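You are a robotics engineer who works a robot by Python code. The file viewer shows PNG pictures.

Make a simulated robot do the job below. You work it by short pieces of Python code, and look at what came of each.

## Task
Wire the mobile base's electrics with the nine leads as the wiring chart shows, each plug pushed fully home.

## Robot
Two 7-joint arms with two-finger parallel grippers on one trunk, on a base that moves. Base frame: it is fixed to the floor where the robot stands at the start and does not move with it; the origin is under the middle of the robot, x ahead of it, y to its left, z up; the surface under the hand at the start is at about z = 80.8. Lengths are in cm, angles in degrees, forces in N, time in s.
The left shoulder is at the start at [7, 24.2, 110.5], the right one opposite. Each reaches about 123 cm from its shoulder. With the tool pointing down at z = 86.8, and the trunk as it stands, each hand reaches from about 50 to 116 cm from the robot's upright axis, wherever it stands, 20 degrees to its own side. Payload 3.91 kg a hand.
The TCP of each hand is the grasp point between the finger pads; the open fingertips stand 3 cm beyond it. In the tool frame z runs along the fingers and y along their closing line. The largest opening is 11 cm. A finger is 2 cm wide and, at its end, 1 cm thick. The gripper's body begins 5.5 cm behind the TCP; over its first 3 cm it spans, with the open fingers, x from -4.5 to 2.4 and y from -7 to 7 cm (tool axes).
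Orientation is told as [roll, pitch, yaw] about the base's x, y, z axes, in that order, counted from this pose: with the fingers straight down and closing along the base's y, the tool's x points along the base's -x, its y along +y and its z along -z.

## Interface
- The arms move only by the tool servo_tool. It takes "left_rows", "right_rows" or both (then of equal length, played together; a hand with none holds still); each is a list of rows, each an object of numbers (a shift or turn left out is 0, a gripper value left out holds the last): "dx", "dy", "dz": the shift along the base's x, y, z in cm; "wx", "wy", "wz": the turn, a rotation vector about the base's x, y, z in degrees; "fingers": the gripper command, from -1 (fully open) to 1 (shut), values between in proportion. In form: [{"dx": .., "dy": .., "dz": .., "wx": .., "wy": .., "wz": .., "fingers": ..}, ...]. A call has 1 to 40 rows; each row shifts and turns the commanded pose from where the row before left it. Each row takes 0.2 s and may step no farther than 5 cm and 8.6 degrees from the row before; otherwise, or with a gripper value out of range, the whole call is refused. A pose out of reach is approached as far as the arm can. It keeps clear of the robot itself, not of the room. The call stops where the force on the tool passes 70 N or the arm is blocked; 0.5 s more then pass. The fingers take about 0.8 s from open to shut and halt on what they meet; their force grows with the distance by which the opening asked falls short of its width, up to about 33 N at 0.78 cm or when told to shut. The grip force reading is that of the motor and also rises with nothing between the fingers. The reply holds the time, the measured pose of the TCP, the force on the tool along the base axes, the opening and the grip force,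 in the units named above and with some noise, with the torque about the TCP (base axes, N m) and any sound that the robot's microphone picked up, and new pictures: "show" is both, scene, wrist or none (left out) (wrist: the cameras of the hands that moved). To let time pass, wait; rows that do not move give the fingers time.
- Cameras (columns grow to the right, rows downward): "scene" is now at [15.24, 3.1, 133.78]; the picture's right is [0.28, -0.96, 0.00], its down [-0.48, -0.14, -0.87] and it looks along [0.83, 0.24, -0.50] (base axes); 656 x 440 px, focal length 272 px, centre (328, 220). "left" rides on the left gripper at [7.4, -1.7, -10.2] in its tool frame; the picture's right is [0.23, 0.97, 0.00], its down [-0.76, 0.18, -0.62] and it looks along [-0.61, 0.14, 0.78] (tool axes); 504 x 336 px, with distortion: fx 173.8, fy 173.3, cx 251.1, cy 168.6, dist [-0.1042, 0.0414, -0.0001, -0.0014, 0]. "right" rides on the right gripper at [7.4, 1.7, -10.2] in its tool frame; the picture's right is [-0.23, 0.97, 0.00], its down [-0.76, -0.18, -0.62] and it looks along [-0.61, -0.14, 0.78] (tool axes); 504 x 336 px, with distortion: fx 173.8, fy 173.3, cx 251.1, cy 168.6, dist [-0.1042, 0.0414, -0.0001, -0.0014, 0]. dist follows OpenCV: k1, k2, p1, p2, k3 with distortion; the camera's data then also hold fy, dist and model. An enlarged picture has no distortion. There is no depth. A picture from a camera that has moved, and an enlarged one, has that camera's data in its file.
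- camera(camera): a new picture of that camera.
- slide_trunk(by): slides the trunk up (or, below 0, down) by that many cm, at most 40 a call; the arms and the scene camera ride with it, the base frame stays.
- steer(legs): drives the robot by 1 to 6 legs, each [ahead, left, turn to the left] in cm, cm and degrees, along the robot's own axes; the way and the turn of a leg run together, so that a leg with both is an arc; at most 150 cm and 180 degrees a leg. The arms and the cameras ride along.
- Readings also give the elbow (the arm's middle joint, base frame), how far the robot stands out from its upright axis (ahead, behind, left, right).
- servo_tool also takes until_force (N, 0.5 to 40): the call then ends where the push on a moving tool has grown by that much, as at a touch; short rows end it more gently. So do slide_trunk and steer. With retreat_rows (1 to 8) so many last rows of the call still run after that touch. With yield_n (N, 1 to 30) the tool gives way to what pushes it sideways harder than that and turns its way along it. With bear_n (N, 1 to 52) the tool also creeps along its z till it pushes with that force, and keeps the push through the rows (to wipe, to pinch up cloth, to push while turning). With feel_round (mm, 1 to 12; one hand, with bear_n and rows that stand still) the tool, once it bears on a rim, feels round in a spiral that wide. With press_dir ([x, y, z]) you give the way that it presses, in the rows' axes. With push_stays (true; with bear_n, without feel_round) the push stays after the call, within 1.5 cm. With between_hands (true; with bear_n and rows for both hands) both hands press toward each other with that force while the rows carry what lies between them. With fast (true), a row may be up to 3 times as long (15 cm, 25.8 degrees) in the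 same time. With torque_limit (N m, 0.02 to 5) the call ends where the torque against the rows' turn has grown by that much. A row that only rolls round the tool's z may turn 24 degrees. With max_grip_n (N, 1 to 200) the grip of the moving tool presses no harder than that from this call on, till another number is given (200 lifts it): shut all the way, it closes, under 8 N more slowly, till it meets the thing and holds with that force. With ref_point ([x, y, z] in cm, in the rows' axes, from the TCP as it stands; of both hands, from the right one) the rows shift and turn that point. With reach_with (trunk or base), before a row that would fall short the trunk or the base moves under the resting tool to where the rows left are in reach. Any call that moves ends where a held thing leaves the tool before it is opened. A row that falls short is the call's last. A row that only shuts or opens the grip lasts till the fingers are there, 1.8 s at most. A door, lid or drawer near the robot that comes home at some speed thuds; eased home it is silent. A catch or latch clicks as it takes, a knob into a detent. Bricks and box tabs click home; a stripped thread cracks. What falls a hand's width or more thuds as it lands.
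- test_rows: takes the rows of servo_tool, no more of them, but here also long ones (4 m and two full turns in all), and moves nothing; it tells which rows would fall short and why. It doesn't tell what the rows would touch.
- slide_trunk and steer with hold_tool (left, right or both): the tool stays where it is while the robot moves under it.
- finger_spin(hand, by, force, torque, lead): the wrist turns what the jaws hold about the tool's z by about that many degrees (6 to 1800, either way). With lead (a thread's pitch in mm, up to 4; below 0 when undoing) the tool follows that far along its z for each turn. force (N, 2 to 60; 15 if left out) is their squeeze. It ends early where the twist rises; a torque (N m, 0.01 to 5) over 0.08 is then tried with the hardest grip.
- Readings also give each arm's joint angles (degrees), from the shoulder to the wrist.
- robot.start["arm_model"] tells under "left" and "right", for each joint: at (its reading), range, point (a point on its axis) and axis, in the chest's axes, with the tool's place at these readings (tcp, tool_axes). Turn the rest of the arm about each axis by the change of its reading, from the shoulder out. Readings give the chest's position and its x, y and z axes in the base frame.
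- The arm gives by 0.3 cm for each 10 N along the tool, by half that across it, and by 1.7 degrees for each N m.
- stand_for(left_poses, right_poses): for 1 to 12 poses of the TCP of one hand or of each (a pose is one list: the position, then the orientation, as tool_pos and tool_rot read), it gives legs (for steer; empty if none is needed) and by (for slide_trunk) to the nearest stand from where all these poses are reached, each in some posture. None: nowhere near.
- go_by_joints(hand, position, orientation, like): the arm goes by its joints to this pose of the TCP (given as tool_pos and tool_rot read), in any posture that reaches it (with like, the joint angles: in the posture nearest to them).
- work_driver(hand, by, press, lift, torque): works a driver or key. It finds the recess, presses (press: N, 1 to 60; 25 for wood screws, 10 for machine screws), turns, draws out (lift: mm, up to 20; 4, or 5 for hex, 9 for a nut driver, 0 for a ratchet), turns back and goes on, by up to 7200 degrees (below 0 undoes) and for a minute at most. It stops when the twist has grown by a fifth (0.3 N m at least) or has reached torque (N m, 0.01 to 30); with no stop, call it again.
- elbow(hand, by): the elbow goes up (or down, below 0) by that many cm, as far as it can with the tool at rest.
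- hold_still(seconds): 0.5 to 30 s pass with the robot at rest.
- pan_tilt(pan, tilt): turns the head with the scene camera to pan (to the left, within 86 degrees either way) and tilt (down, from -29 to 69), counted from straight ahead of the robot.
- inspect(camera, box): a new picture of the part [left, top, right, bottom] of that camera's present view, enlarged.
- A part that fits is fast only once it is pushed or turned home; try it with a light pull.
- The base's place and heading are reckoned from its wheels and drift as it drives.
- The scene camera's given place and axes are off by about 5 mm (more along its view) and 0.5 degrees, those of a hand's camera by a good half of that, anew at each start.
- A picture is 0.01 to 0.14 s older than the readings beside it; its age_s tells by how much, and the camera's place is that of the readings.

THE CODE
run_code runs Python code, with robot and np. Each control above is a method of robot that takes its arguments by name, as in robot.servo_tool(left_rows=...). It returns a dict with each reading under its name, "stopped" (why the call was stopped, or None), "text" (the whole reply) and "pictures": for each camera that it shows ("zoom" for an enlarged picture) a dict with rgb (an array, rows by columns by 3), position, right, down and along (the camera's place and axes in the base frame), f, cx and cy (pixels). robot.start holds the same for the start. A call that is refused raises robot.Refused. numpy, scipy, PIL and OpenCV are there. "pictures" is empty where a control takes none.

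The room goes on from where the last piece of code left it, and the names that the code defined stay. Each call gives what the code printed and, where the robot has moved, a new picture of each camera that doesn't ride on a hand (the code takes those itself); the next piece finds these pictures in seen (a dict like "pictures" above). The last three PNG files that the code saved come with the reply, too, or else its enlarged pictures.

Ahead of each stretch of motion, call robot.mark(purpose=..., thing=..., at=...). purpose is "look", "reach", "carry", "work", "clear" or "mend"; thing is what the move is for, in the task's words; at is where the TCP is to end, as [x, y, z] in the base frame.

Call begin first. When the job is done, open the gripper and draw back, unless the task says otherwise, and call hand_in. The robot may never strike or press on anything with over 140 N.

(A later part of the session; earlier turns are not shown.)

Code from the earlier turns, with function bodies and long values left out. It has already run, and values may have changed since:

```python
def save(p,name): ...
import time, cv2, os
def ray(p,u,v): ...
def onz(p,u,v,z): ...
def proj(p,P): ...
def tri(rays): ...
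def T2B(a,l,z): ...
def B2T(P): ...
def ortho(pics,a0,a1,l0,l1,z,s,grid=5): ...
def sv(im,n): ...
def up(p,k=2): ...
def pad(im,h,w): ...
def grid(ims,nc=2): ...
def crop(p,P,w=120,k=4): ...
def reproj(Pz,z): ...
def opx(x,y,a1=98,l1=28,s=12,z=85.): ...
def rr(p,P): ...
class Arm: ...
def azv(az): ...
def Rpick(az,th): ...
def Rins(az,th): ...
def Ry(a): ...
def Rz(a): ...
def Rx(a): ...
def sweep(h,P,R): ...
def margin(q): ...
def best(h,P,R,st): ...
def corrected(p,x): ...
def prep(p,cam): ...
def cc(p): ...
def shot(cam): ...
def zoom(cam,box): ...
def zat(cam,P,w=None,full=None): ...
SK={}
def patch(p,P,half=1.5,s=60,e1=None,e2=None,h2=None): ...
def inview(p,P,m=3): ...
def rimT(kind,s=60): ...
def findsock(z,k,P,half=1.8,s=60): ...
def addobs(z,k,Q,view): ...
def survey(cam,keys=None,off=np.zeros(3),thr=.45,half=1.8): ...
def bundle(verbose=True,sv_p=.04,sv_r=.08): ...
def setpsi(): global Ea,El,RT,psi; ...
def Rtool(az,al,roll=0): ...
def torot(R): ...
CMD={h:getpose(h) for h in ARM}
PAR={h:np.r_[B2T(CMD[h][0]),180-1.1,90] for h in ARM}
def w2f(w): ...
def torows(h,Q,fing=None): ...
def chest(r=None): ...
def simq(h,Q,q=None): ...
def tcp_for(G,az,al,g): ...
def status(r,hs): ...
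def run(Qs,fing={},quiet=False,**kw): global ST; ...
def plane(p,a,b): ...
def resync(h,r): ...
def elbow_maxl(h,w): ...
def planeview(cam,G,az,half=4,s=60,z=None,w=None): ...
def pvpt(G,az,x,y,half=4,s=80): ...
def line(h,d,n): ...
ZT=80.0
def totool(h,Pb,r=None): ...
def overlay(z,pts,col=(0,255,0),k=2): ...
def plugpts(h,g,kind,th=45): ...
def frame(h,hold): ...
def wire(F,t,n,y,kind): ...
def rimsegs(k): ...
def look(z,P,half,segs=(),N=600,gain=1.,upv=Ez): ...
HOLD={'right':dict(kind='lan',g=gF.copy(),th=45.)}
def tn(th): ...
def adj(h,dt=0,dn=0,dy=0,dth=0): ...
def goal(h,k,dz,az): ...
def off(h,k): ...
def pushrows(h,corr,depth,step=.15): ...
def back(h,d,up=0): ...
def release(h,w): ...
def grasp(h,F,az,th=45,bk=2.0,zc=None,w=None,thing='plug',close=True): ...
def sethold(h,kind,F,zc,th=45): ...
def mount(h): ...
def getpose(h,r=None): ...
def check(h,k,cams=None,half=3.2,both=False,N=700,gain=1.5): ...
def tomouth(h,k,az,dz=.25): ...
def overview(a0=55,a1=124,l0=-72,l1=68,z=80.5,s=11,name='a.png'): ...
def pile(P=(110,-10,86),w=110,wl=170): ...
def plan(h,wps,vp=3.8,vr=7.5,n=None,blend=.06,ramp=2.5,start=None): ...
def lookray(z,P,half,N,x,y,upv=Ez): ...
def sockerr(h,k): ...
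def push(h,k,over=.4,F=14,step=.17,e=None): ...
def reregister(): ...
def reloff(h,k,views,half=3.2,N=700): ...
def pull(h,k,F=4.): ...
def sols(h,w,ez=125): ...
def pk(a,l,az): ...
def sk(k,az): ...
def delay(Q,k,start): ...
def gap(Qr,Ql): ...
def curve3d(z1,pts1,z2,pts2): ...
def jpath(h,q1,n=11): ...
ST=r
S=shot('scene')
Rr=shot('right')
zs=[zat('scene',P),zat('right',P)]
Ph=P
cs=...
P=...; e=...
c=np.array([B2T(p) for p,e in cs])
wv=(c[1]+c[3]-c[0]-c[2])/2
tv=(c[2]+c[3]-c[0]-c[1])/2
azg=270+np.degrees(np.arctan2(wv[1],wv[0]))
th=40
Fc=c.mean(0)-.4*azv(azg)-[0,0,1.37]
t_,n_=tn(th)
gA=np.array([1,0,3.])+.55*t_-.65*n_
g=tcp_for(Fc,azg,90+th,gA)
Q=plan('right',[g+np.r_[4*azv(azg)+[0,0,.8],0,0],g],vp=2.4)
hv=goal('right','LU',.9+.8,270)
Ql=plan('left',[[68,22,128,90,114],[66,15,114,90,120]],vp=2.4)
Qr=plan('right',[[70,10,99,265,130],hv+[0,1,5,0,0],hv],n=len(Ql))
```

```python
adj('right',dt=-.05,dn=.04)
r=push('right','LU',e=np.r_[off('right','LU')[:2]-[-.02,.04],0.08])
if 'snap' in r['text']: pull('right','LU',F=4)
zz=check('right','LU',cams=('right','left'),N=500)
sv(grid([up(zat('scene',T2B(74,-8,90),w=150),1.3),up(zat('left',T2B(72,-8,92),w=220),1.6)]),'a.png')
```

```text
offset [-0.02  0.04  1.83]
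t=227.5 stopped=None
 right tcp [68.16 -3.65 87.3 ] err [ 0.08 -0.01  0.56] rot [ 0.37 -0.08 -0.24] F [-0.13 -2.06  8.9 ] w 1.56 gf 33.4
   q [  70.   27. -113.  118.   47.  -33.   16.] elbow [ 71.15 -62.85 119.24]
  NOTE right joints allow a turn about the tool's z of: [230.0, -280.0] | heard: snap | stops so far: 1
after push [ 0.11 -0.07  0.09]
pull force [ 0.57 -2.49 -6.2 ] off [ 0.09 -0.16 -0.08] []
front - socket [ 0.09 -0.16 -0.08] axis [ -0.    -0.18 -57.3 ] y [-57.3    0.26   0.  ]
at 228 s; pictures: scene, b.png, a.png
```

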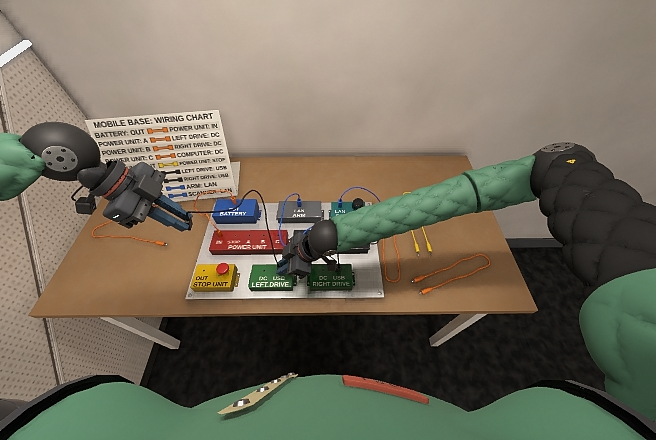

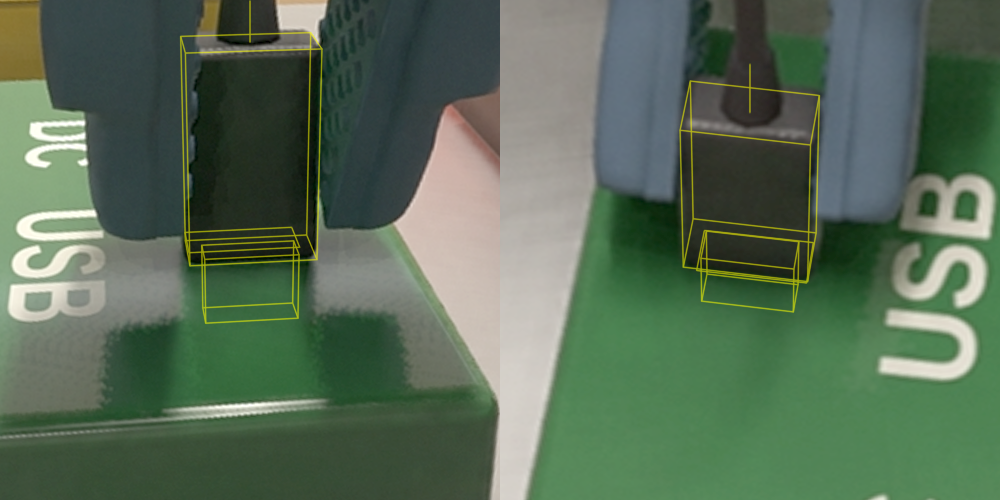

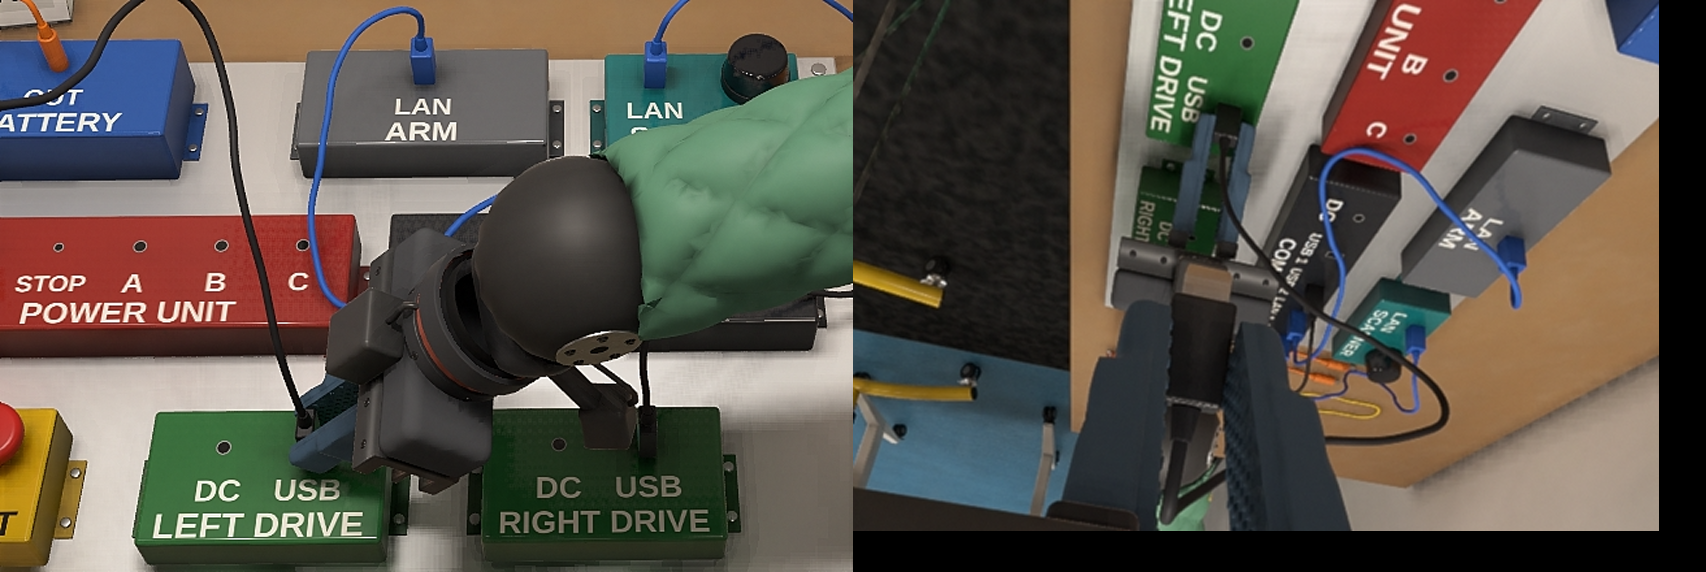

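```python
b=back('right',2.6,2.2)
robot.mark(purpose='clear',thing='black plug in LEFT DRIVE: USB',at=T2B(*b[:3]).tolist())
release('right',2.8);b=back('right',2.6,2.2);resync('left',ST)
azp=358;hov=tcp_for([90,-39.4,ZT+7],azp,47,[-1,0,3])
Qr=plan('right',[b,[65,-8,100,272,128],[72,-36,106,310,95],hov+[-2,-1,6,-8,6],hov])
hv=goal('left','U1',.9+.8,90)
Ql=delay(plan('left',[[61,-2,108,90,128],[64,-12,101,90,134],hv+[-4.5,0,3,0,0],hv+[-3.5,0,.3,0,0],hv],vp=3.2),8,PAR['left'])
print(len(Qr),len(Ql),gap(Qr,Ql));print(robot.test_rows(left_rows=torows('left',Ql))['text'],robot.test_rows(right_rows=torows('right',Qr))['text'])
np.set_printoptions(precision=0);print(simq('left',Ql)[8::4]);print(simq('right',Qr)[::4]);np.set_printoptions(precision=2)
```

```text
24 27 [29. 28. 27. 25. 25. 27. 30. 33. 35. 37. 38. 38. 38. 37. 36. 34. 33. 31. 30. 29. 29. 29. 28. 29. 28. 28. 28.]
left hand would fall short: row 13, 14, 20 (row 13: joint 4 at its end (1 is at the shoulder); short by 2.2 cm and 1.0 degrees; another posture of the arm reaches the last pose; with reach_with the robot looks for a place from which the rows are in reach) every row is in reach
[[  89.   87. -100.  140.  102.  -59.  -42.    0.   34.   62.  137.]
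 [  66.   77.  -84.  142.   94.  -53.  -32.    2.   42.   60.  131.]
 [  19.   52.  -41.  142.   71.  -70.  -23.    0.   42.   49.  105.]
 [  19.   44.  -45.  131.   68.  -66.  -30.    0.   43.   44.  100.]
 [  22.   41.  -46.  115.   73.  -63.  -43.    0.   45.   41.   99.]]
[[  71.   27. -113.  118.   49.  -32.   15.    0.   72.  -63.  120.]
 [  83.   32. -114.  129.   59.  -37.   12.    0.   72.  -67.  130.]
 [ 101.   39. -126.  131.   88.  -43.  -25.    0.   69.  -72.  144.]
 [ 111.   45. -133.  131.   88.  -57.  -51.    0.   63.  -78.  150.]
 [ 111.   40. -139.  127.   64.  -60.  -58.    0.   66.  -74.  150.]
 [ 104.   38. -144.  122.   30.  -58.  -58.    0.   68.  -73.  146.]]
at 229 s; pictures: scene
```

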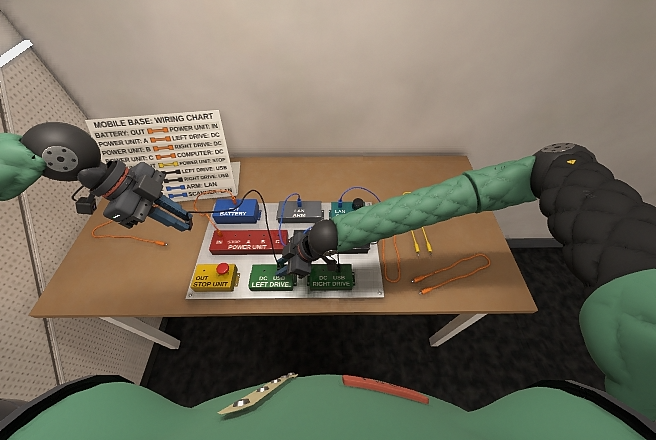

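```python
Ql=delay(plan('left',[[68,0,108,90,126],[68,-15,100,90,133],hv+[-4.5,0,3,0,0],hv+[-3.5,0,.3,0,0],hv],vp=3.2),8,PAR['left'])
tx=robot.test_rows(left_rows=torows('left',Ql))['text'];print(len(Ql),gap(Qr,Ql).min(),tx)
np.set_printoptions(precision=0);print(simq('left',Ql)[8::4]);np.set_printoptions(precision=2)
if tx.startswith('every'):
    robot.mark(purpose='carry',thing='black lead to COMPUTER: USB 1',at=T2B(*hv[:3]).tolist())
    r=run(dict(right=Qr,left=Ql),fing=dict(right=2.6))
    zz=check('left','U1',both=True,N=600)
    sv(grid([up(zat('scene',T2B(76,-18,88),w=150),1.3),up(shot('right'),1.6)]),'a.png')
```

```text
27 25.0 left hand would fall short: row 18, 19, 20, 21, 22, 23, 24, 25, 26, 27 (row 18: the arm would meet the other arm; short by 2.2 cm and 1.0 degrees; another posture of the arm reaches the last pose; with reach_with the robot looks for a place from which the rows are in reach)
[[  89.   87. -100.  140.  102.  -59.  -42.    0.   34.   62.  137.]
 [  85.   74. -103.  139.   92.  -48.  -30.    0.   46.   59.  135.]
 [  79.   59. -105.  136.   77.  -39.  -14.    0.   57.   52.  131.]
 [  73.   51. -105.  129.   70.  -32.  -10.    0.   62.   47.  126.]
 [  71.   49. -108.  115.   90.  -26.  -35.    0.   63.   46.  124.]]
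at 229 s; pictures: scene
```

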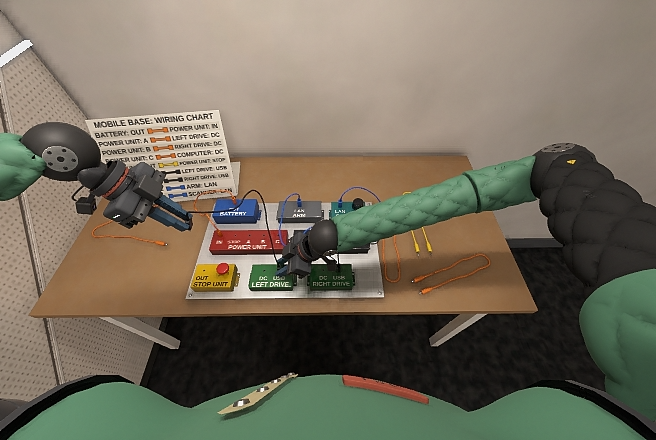

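```python
def both(Qr,Ql):
    n=max(len(Qr),len(Ql));ext=lambda Q:np.vstack([Q]+[Q[-1:]]*(n-len(Q)))
    tx=robot.test_rows(right_rows=torows('right',ext(Qr))[:40],left_rows=torows('left',ext(Ql))[:40])['text'];print(n,'gap',gap(Qr,Ql).min(),'elbow',max(elbow_maxl('left',w) for w in Ql).round(0),tx);return tx.startswith('every')
if both(Qr,Ql):
    robot.mark(purpose='carry',thing='black lead to COMPUTER: USB 1',at=T2B(*hv[:3]).tolist())
    r=run(dict(right=Qr,left=Ql),fing=dict(right=2.6))
    zz=check('left','U1',both=True,N=600)
    sv(grid([up(zat('scene',T2B(76,-18,88),w=150),1.3),up(shot('right'),1.6)]),'a.png')
```

```text
27 gap 25.0 elbow 62.0 every row is in reach
t=235.7 stopped=None
 right tcp [ 88.81 -39.24  90.13] err [0.12 0.12 0.25] rot [0.03 0.22 0.16] F [ 0.76  0.07 -0.5 ] w 2.59 gf 0.0
   q [  86.   47. -126.  119.   15.  -61.  -72.] elbow [ 63.3  -78.77 132.47]
 left tcp [80.32 -9.97 89.5 ] err [0.08 0.07 0.08] rot [0.12 0.19 0.13] F [-0.06 -0.19  0.2 ] w 1.57 gf 33.2
   q [  70.   49. -107.  113.   91.  -27.  -38.] elbow [ 62.96  45.73 124.02]
  NOTE left joints allow a turn about the tool's z of: [130.0, -260.0] | right joints allow a turn about the tool's z of: [350.0, -110.0] | stops so far: 1
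front - socket [0.07 0.08 1.78] axis [ -0.19   0.12 -57.3 ] y [57.3   0.13 -0.19]
at 236 s; pictures: scene, b.png, a.png
```

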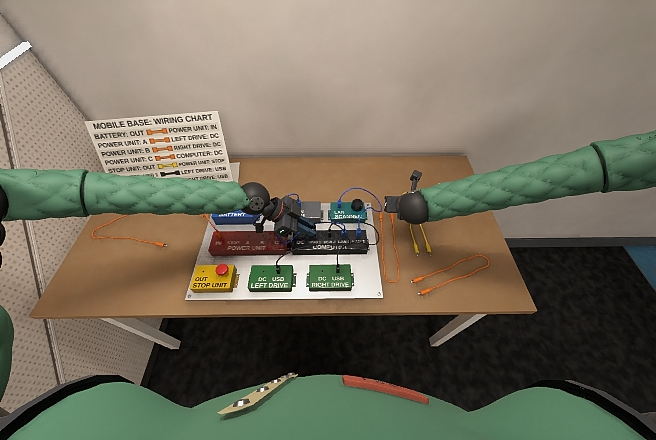

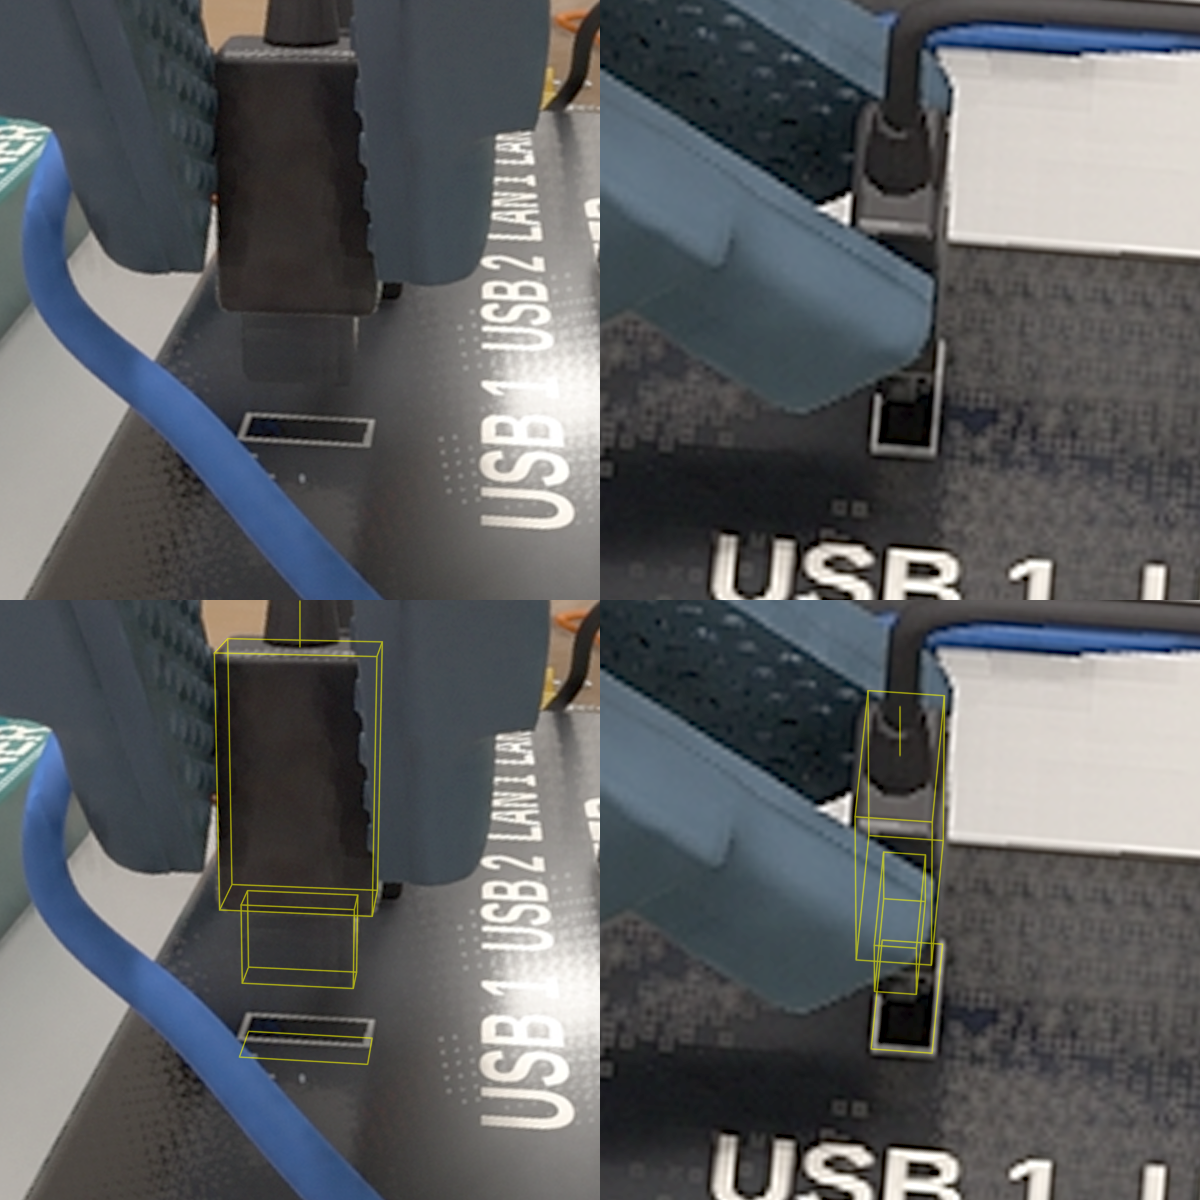

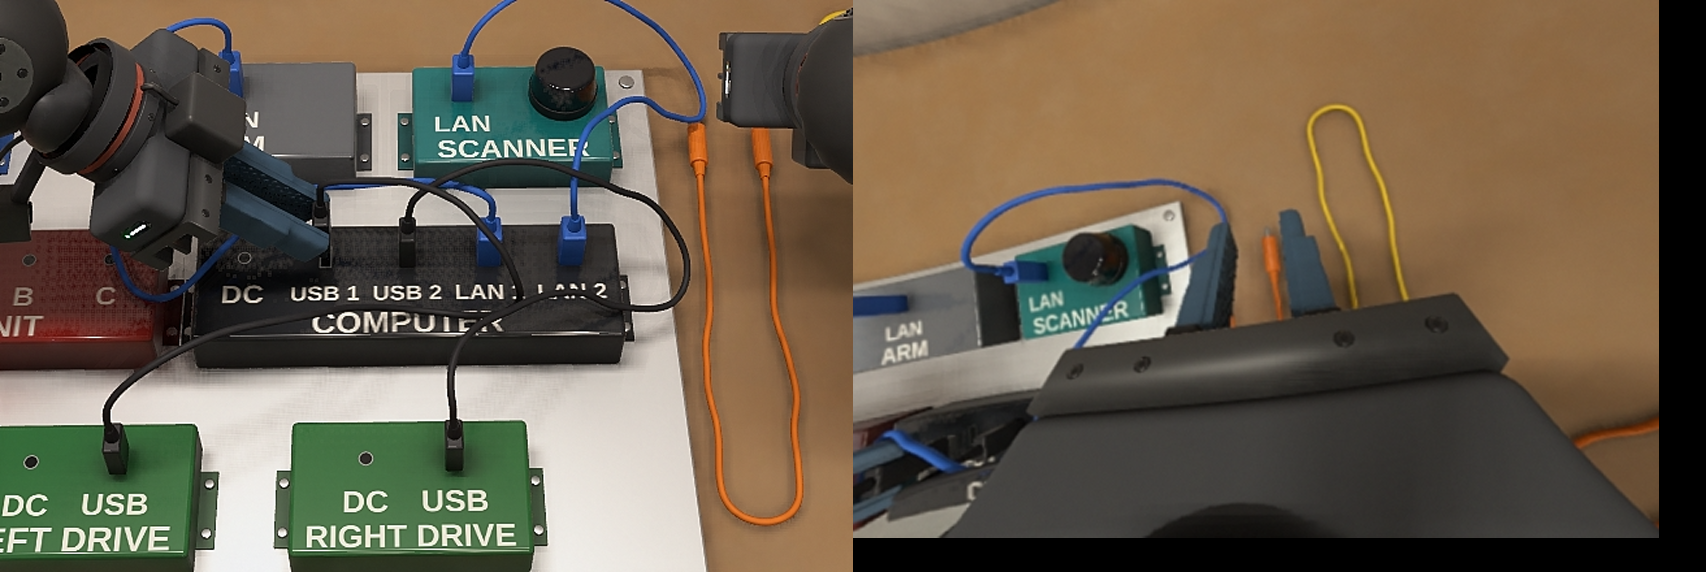

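```python
r=push('left','U1',e=np.r_[off('left','U1')[:2]-[.08,.1],0.1])
if 'snap' in r['text']: pull('left','U1',F=3.5)
zz=check('left','U1',N=500)
G=[90.7,-39.4,80.55]
sv(grid([planeview('right',G,azp,4,70),up(zat('right',T2B(88,-35,84),w=160),1.6)]),'a.png')
```

```text
offset [0.08 0.1  1.68]
t=239.0 stopped=stopped in row 12 (left hand): the force on the tool changed by as much as was asked; the commanded pose now lies on the row's line, as far along as the tool got
 left tcp [80.35 -9.98 87.71] err [0.19 0.16 0.37] rot [-0.31  0.12  0.01] F [1.95 1.16 1.7 ] w 1.57 gf 33.3
   q [  69.   49. -106.  112.   92.  -26.  -39.] elbow [ 62.48  45.69 123.04]
  NOTE left joints allow a turn about the tool's z of: [130.0, -270.0] | heard: snap | stops so far: 1 | stopped in row 12 (left hand): the force on the tool changed by as much as was asked; the commanded pose now lies on the row's line, as far along as the tool got
after push [0.1  0.04 0.01]
pull force [ 2.28 -0.1  -7.7 ] off [0.04 0.02 0.09] []
front - socket [0.04 0.02 0.09] axis [  0.04   0.47 -57.3 ] y [57.3   0.12  0.04]
at 240 s; pictures: scene, b.png, a.png
```

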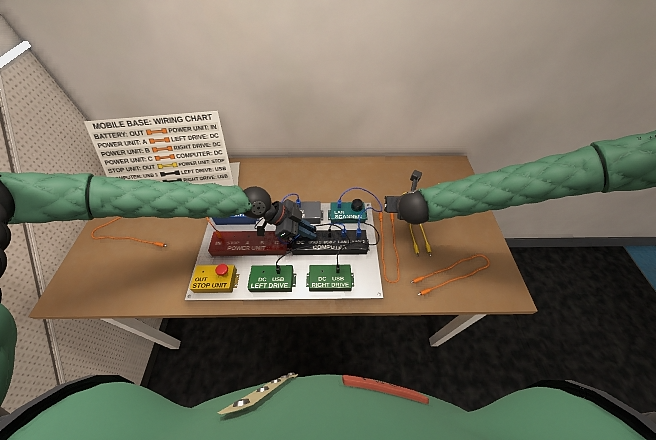

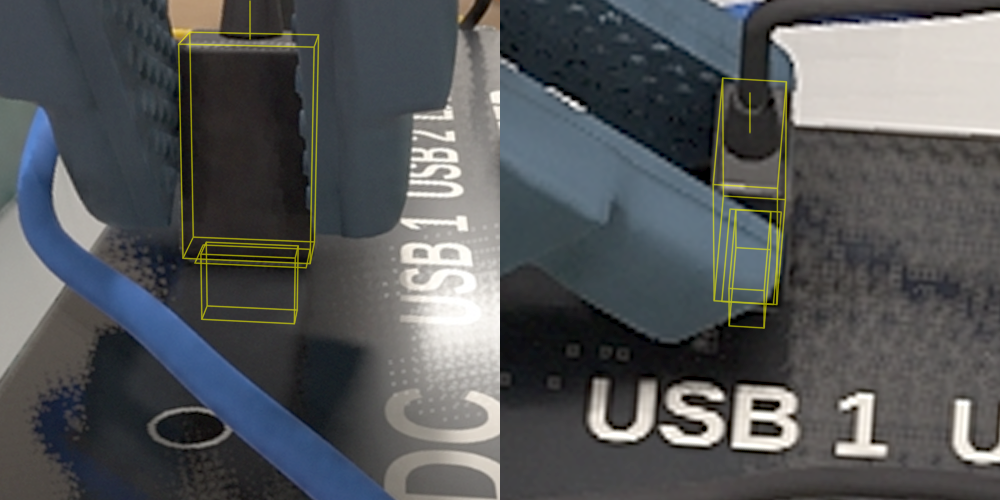

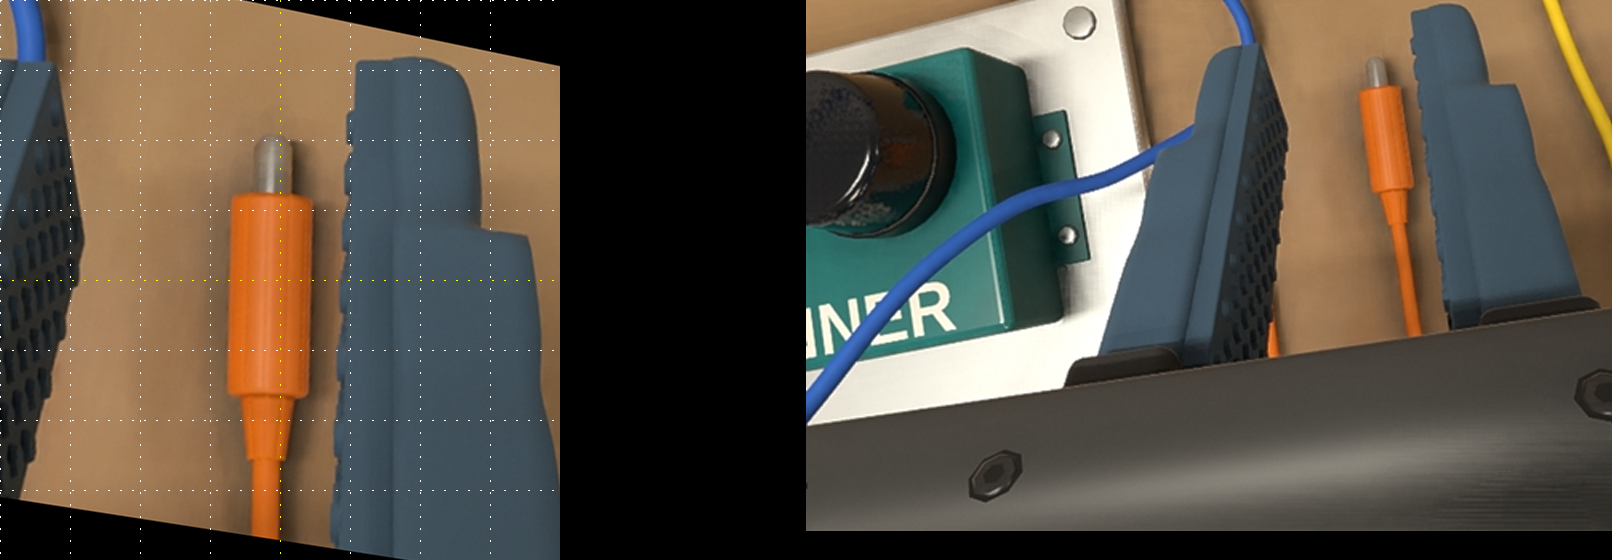

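```python
def pull(h,k,F=4.):
    f=B2T(ST[h+'_force']);d=[f[0]*.012,f[1]*.012,(f[2]+F)*.03+(.11 if not ST['stopped'] else .02)]
    r=run({h:np.vstack([line(h,d,2)]+[line(h,d,1)]*2)},quiet=True);print('pull force',B2T(r[h+'_force']),'off',off(h,k),[l for l in r['text'].split('\n') if 'heard' in l]);return r
F=B2T(pvpt(G,azp,272,196,4,70));azp=357
b=back('left',5,2)
robot.mark(purpose='clear',thing='black plug in COMPUTER: USB 1',at=T2B(*b[:3]).tolist())
release('left',2.9);b=back('left',5,2)
r=run(dict(left=plan('left',[b,[82,0,103,95,130]])),fing=dict(left=3.8))
resync('right',ST)
r=grasp('right',F,azp,th=45,bk=1.9,thing='orange lead beside the board, first plug')
sethold('right','dc',F,80.58,45)
zz=check('right',None,cams=('right','left'),N=500)
sv(grid([up(zat('scene',T2B(80,-4,88),w=110),1.2),up(shot('left'),1.6)]),'a.png')
resync('right',ST);p0=PAR['right']
Q=plan('right',[p0+[-3,-2,12,0,8],[80,-42,122,310,80],[80,-34,143,240,100],[80,-22,144,180,110]],vp=3.2,vr=7,ramp=6.5)
ins=tcp_for(B2T(SK['C']),160,135,[.85,0,3.95])
print(len(Q),robot.test_rows(right_rows=torows('right',Q)[:40])['text'])
np.set_printoptions(precision=0);print(simq('right',np.vstack([Q,plan('right',[ins],start=Q[-1])]))[::5]);np.set_printoptions(precision=2)
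```

```text
t=242.8 stopped=None
 left tcp [ 81.81   0.08 103.02] err [-0.19  0.08  0.02] rot [ 0.06  0.2  -0.27] F [-0.1   0.66 -0.4 ] w 3.76 gf 0.1
   q [  80.   62. -103.  122.   96.  -39.  -34.] elbow [ 55.54  53.28 132.04]
  NOTE left joints allow a turn about the tool's z of: [130.0, -230.0] | stops so far: 1
t=247.1 stopped=stopped in row 7 (right hand): the force on the tool changed by as much as was asked; the commanded pose now lies on the row's line, as far along as the tool got
 right tcp [ 88.45 -39.28  82.71] err [-0.1  -0.07  0.13] rot [ 0.07 -0.09 -0.2 ] F [-0.02  1.26  1.2 ] w 2.62 gf 0.2
   q [  77.   45. -124.  113.    6.  -62.  -68.] elbow [ 63.66 -77.27 126.61]
  NOTE right joints allow a turn about the tool's z of: [350.0, -120.0] | stops so far: 1 | stopped in row 7 (right hand): the force on the tool changed by as much as was asked; the commanded pose now lies on the row's line, as far along as the tool got
corner [ 89.86 -39.35  79.88]
t=247.7 stopped=None
 right tcp [ 88.53 -39.11  82.8 ] err [0.08 0.16 0.1 ] rot [0.05 0.09 0.05] F [-1.19  1.53  0.7 ] w 0.97 gf 33.6
   q [  77.   45. -124.  113.    6.  -62.  -68.] elbow [ 63.56 -77.21 126.4 ]
  NOTE right joints allow a turn about the tool's z of: [350.0, -120.0] | stops so far: 1
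hold [0.82 0.05 3.96]
39 every row is in reach
[[  77.   44. -124.  112.    8.  -61.  -69.    0.   64.  -77.  126.]
 [  85.   49. -125.  120.   20.  -62.  -76.    0.   62.  -80.  132.]
 [  99.   53. -119.  128.   54.  -75.  -74.    0.   60.  -82.  141.]
 [ 108.   56. -108.  128.   87.  -87.  -60.    0.   57.  -84.  147.]
 [ 114.   54. -102.  124.  105.  -89.  -31.    0.   57.  -83.  151.]
 [ 120.   52.  -99.  121.  113.  -85.    2.    0.   57.  -82.  155.]
 [ 125.   46. -101.  123.  108.  -79.   42.    0.   58.  -78.  160.]
 [ 129.   38. -104.  123.  103.  -79.   76.    0.   60.  -72.  165.]
 [ 129.   34. -106.  124.   99.  -77.   86.    0.   62.  -69.  166.]
 [ 120.   22. -115.  128.   77.  -73.  113.    0.   71.  -58.  162.]
 [ 107.    6. -124.  122.   59.  -78.  135.    0.   78.  -44.  152.]
 [  92.   -8. -132.  106.   50.  -84.  148.    0.   79.  -31.  137.]]
at 248 s; pictures: scene, b.png, a.png
```

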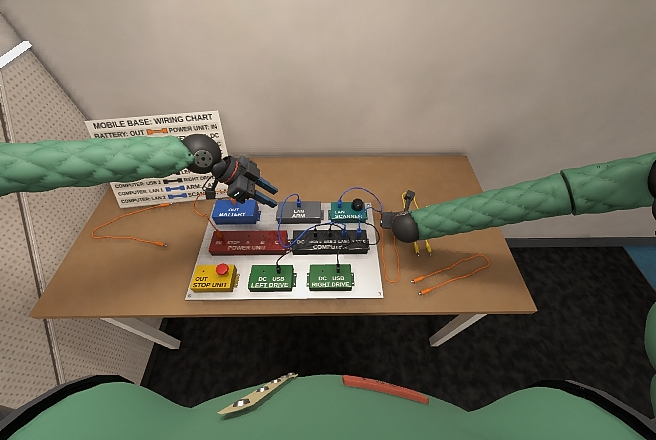

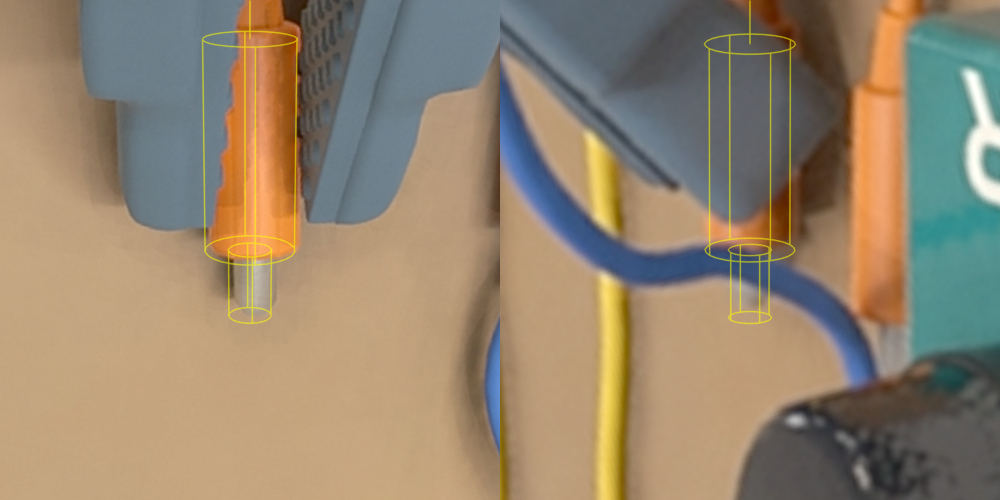

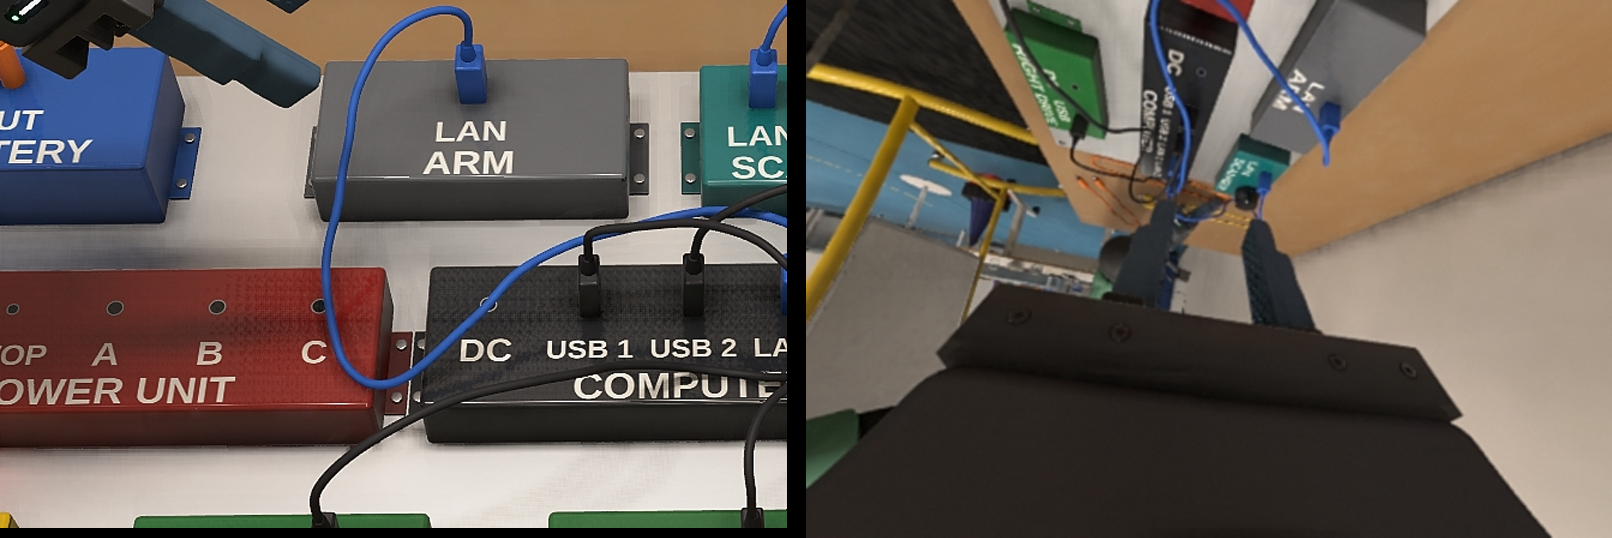

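```python
adj('right',dt=-.07,dy=-.05)
Q=plan('right',[p0+[-3,-3,12,0,8],[79,-48,124,325,80],[76,-48,145,280,100],[79,-17,146,185,110]],vp=3.6,vr=7.5,ramp=6.5)
print(len(Q),robot.test_rows(right_rows=torows('right',Q)[:40])['text'])
robot.mark(purpose='carry',thing='orange lead, to the left hand',at=T2B(*Q[-1][:3]).tolist())
r=run(dict(right=Q))
sv(grid([up(zat('scene',T2B(84,-16,100),w=200),1.3),up(shot('left'),1.6)]),'b.png')
```

```text
38 every row is in reach
t=255.7 stopped=None
 right tcp [ 79.05 -16.99 146.09] err [0.05 0.01 0.09] rot [-0.04  0.02  0.42] F [-0.44 -0.07  0.2 ] w 0.97 gf 33.4
   q [ 141.   30. -112.  121.  111.  -69.   77.] elbow [ 56.94 -65.21 174.65]
  NOTE right joints allow a turn about the tool's z of: [120.0, -250.0] | stops so far: 1
at 257 s; pictures: scene, b.png
```

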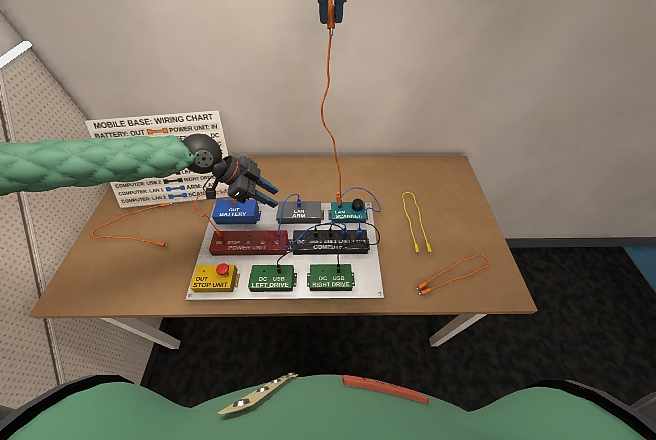

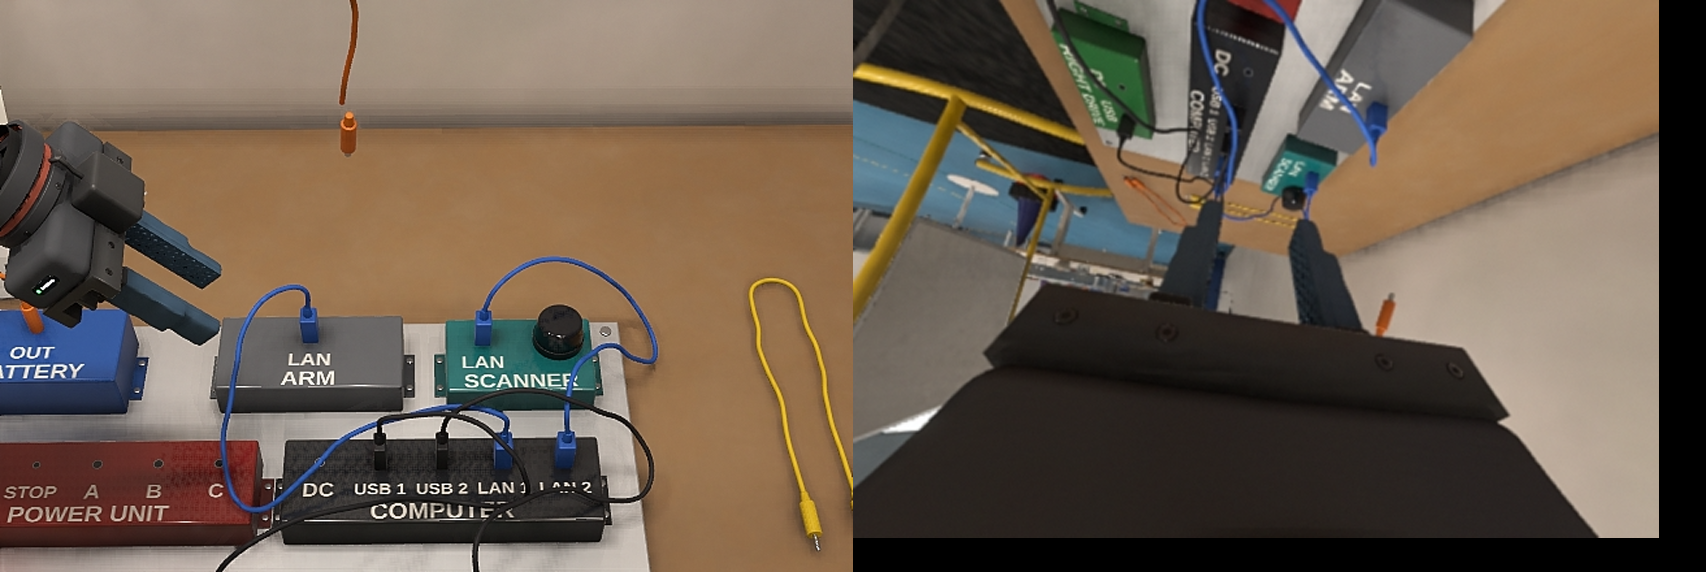

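```python
def track(n=8,box=(300,150,380,215),dt=.3):
    out=[]
    for i in range(n):
        r=robot.camera(camera='scene');p=r['pictures']['scene'];im=np.asarray(p['rgb']).astype(int)[box[1]:box[3],box[0]:box[2]]
        m=(im[...,0]>150)&(im[...,0]-im[...,1]>70)&(im[...,2]<70);ys,xs=np.nonzero(m)
        k=ys>=ys.max()-5;out.append((r['taken'] if not isinstance(r['taken'],dict) else list(r['taken'].values())[0],round(xs[k].mean()+box[0],1),int(ys.max()+box[1])));time.sleep(dt)
    return out
print(track())
```

```text
Traceback (most recent call last):
  File "code105", line 9, in <module>
    print(track())
          ~~~~~^^
  File "code105", line 7, in track
    k=ys>=ys.max()-5;out.append((r['taken'] if not isinstance(r['taken'],dict) else list(r['taken'].values())[0],round(xs[k].mean()+box[0],1),int(ys.max()+box[1])));time.sleep(dt)
          ~~~~~~^^
ValueError: zero-size array to reduction operation maximum which has no identity
at 261 s; pictures: none, as the robot has not moved
```

```python
ims=[]
for i in range(6):
    r=robot.camera(camera='scene');ims.append(np.asarray(r['pictures']['scene']['rgb'])[0:260,250:420]);print(r['taken'],r['text'][:80]);time.sleep(.25)
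sv(cv2.resize(grid(ims,6),None,fx=1.5,fy=1.5),'b.png');sv(up(shot('left'),2),'a.png')
```

```text
taken
 taken
 taken
 taken
 taken
 taken
at 269 s; pictures: b.png, a.png
```

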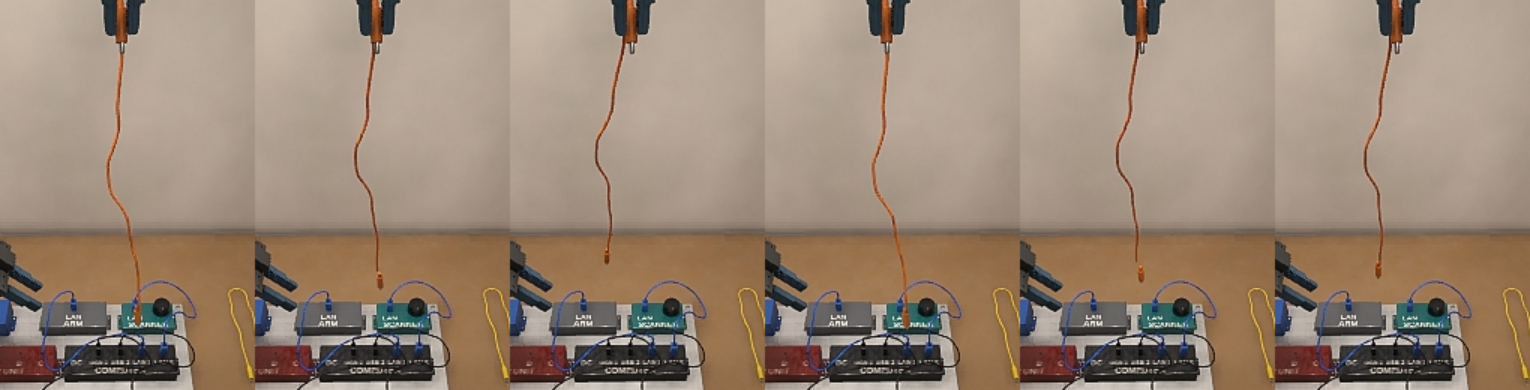

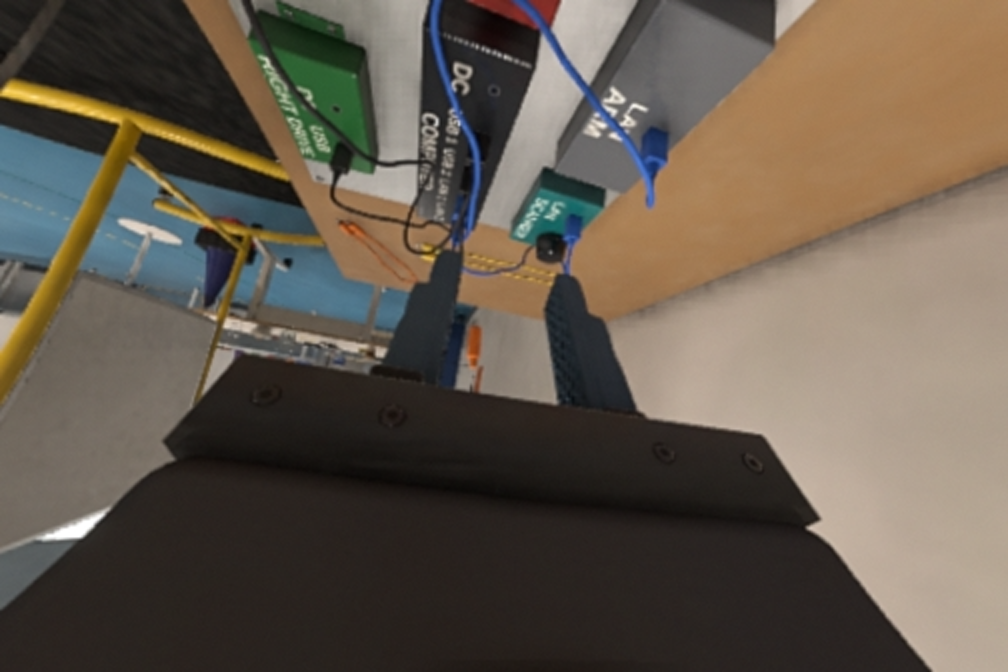

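```python
def findhang(p,box):
    im=np.asarray(p['rgb']).astype(int)[box[1]:box[3],box[0]:box[2]]
    m=((im[...,0]>110)&(im[...,0]>1.75*im[...,1])&(im[...,2]<.42*im[...,0])).astype(np.uint8);ys,xs=np.nonzero(m)
    if not len(ys): return None
    k=ys>=ys.max()-6;return xs[k].mean()+box[0],ys[k].mean()+box[1]
TR=[];ims=[]
for i in range(9):
    r=robot.servo_tool(left_rows=[{}],show='both');ST=r;s=prep(r['pictures']['scene'],'scene');l=prep(r['pictures']['left'],'left')
    uv=findhang(s,(295,140,375,225));TR.append((r['clock']-s['age_s'],uv,s,l));ims.append(np.asarray(l['rgb'])[110:230,130:400])
    if uv:
        o,d=ray(s,*uv);piv=T2B(85,-16,147);bq=(piv-o)@d;lam=bq+np.sqrt(max(bq**2-((piv-o)@(piv-o)-45**2),0));print(round(TR[-1][0],2),np.round(uv,1),B2T(o+lam*d))
sv(cv2.resize(grid(ims,3),None,fx=1.8,fy=1.8),'b.png')
```

```text
274.38 [335.4 196.5] [ 81.13 -18.38 102.23]
275.04 [321.6 177. ] [ 88.63 -14.6  102.17]
275.74 [336.5 206.8] [ 77.15 -18.55 102.76]
276.45 [325.6 177. ] [ 88.61 -15.77 102.15]
277.15 [329.4 197. ] [ 81.02 -16.77 102.18]
277.85 [332.3 192.1] [ 82.86 -17.58 102.08]
278.55 [324.4 181.8] [ 86.84 -15.42 102.04]
279.25 [334.9 203.6] [ 78.42 -18.18 102.54]
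279.95 [325.8 176.9] [ 88.68 -15.82 102.15]
at 280 s; pictures: scene, b.png
```

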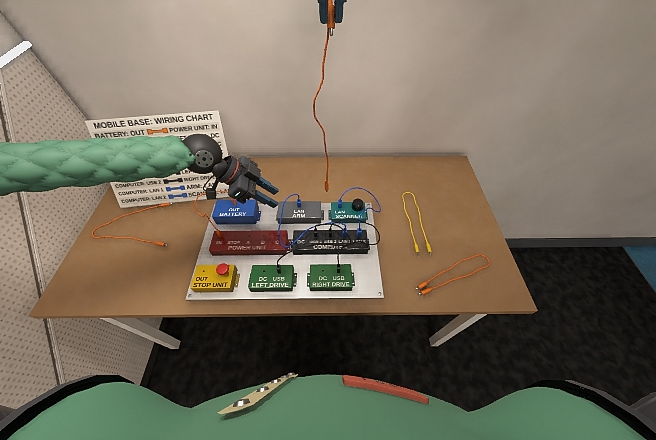

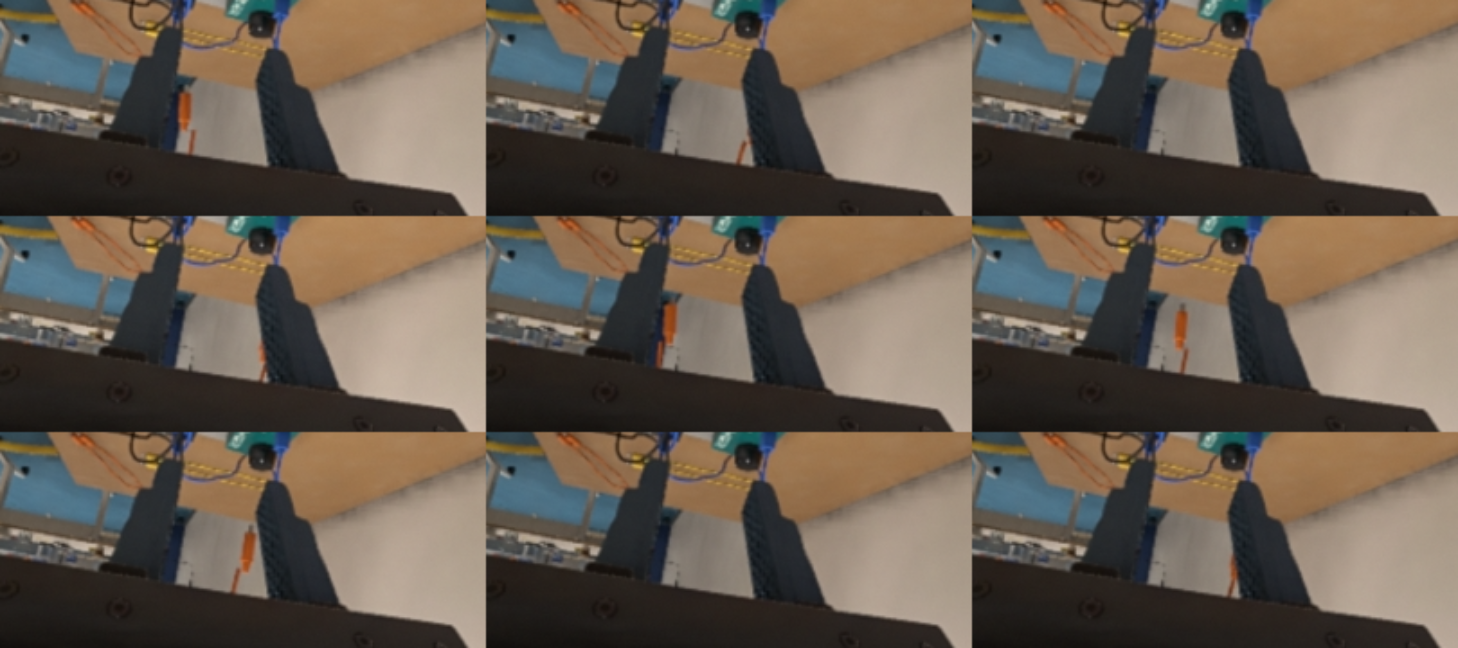

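```python
pts=[]
for i,(x,y) in {0:(184,108),4:(670-486,322-216),5:(1181-972,327-216),6:(247,552-432)}.items():
    t,uv,s,l=TR[i];P,e=tri([ray(s,*uv),ray(l,130+x/1.8,110+y/1.8)]);pts.append(B2T(P));print(round(t,2),B2T(P),round(e[0],2))
T=np.array([t[0] for t in TR]);U=np.array([t[1] for t in TR])
best_=None
for w in np.linspace(4,6.5,251):
    A=np.c_[np.ones(9),np.cos(w*T)*np.exp(-(T-277)/30),np.sin(w*T)*np.exp(-(T-277)/30)];x,res=np.linalg.lstsq(A,U,rcond=None)[:2]
    if best_ is None or res.sum()<best_[0]: best_=(res.sum(),w,x)
print(best_)
zc=np.mean(pts,0)[2];Pc=B2T(onz(TR[0][2],*best_[2][0],zc));print(Pc)
```

```text
274.38 [ 82.56 -18.45 100.46] 0.08
277.15 [ 82.3  -16.78 100.55] 0.1
277.85 [ 84.7  -17.63 100.23] 0.14
278.55 [ 88.02 -15.4  100.88] 0.04
(np.float64(6.5589854520333075), np.float64(5.33), array([[329.42, 190.21],
       [  4.05,  13.8 ],
       [ -5.2 ,  -6.41]]))
[ 85.   -16.81 100.53]
at 280 s; pictures: none, as the robot has not moved
```

```python
resync('left',ST);th=42;t_,n_=tn(th);azg=106
gA=np.array([1,0,3.])+.55*t_-.6*n_
g=tcp_for([85,-16.8,99.2],azg,90+th,gA);gc=g-np.r_[1.0*azv(azg),0,0]+[0,0,-.3,0,0]
Q=plan('left',[gc+np.r_[5*azv(azg),0,0],gc],vp=2.6);Q=np.vstack([Q]+[Q[-1:]]*14)
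rows=torows('left',Q);n0=len(Q)-14
for i,row in enumerate(rows): row['fingers']=-1. if i<n0 else w2f(11-(11-2.2)*min(1,(i-n0+1)/12))
print(robot.test_rows(left_rows=rows)['text'])
robot.mark(purpose='reach',thing='orange lead, swinging second plug',at=T2B(*g[:3]).tolist())
r=robot.servo_tool(left_rows=rows);ST=r;PAR['left']=Q[-1].copy();CMD['left']=(T2B(*Q[-1][:3]),Rtool(*Q[-1][3:]));status(r,['left'])
HOLD['left']=dict(kind='dc',g=gA.copy(),th=float(th))
time.sleep(1.5)
zz=check('left',None,N=600,half=4)
```

```text
every row is in reach
t=291.6 stopped=None
 left tcp [ 84.79 -16.06 102.3 ] err [ 0.03 -0.09 -0.05] rot [-0.11  0.03  0.08] F [-0.6  -0.23 -0.8 ] w 2.19 gf 0.1
   q [  78.   45. -100.  119.   67.  -36.    7.] elbow [ 67.02  43.   128.58]
  NOTE left joints allow a turn about the tool's z of: [280.0, -180.0] | stops so far: 1
at 292 s; pictures: scene, b.png
```

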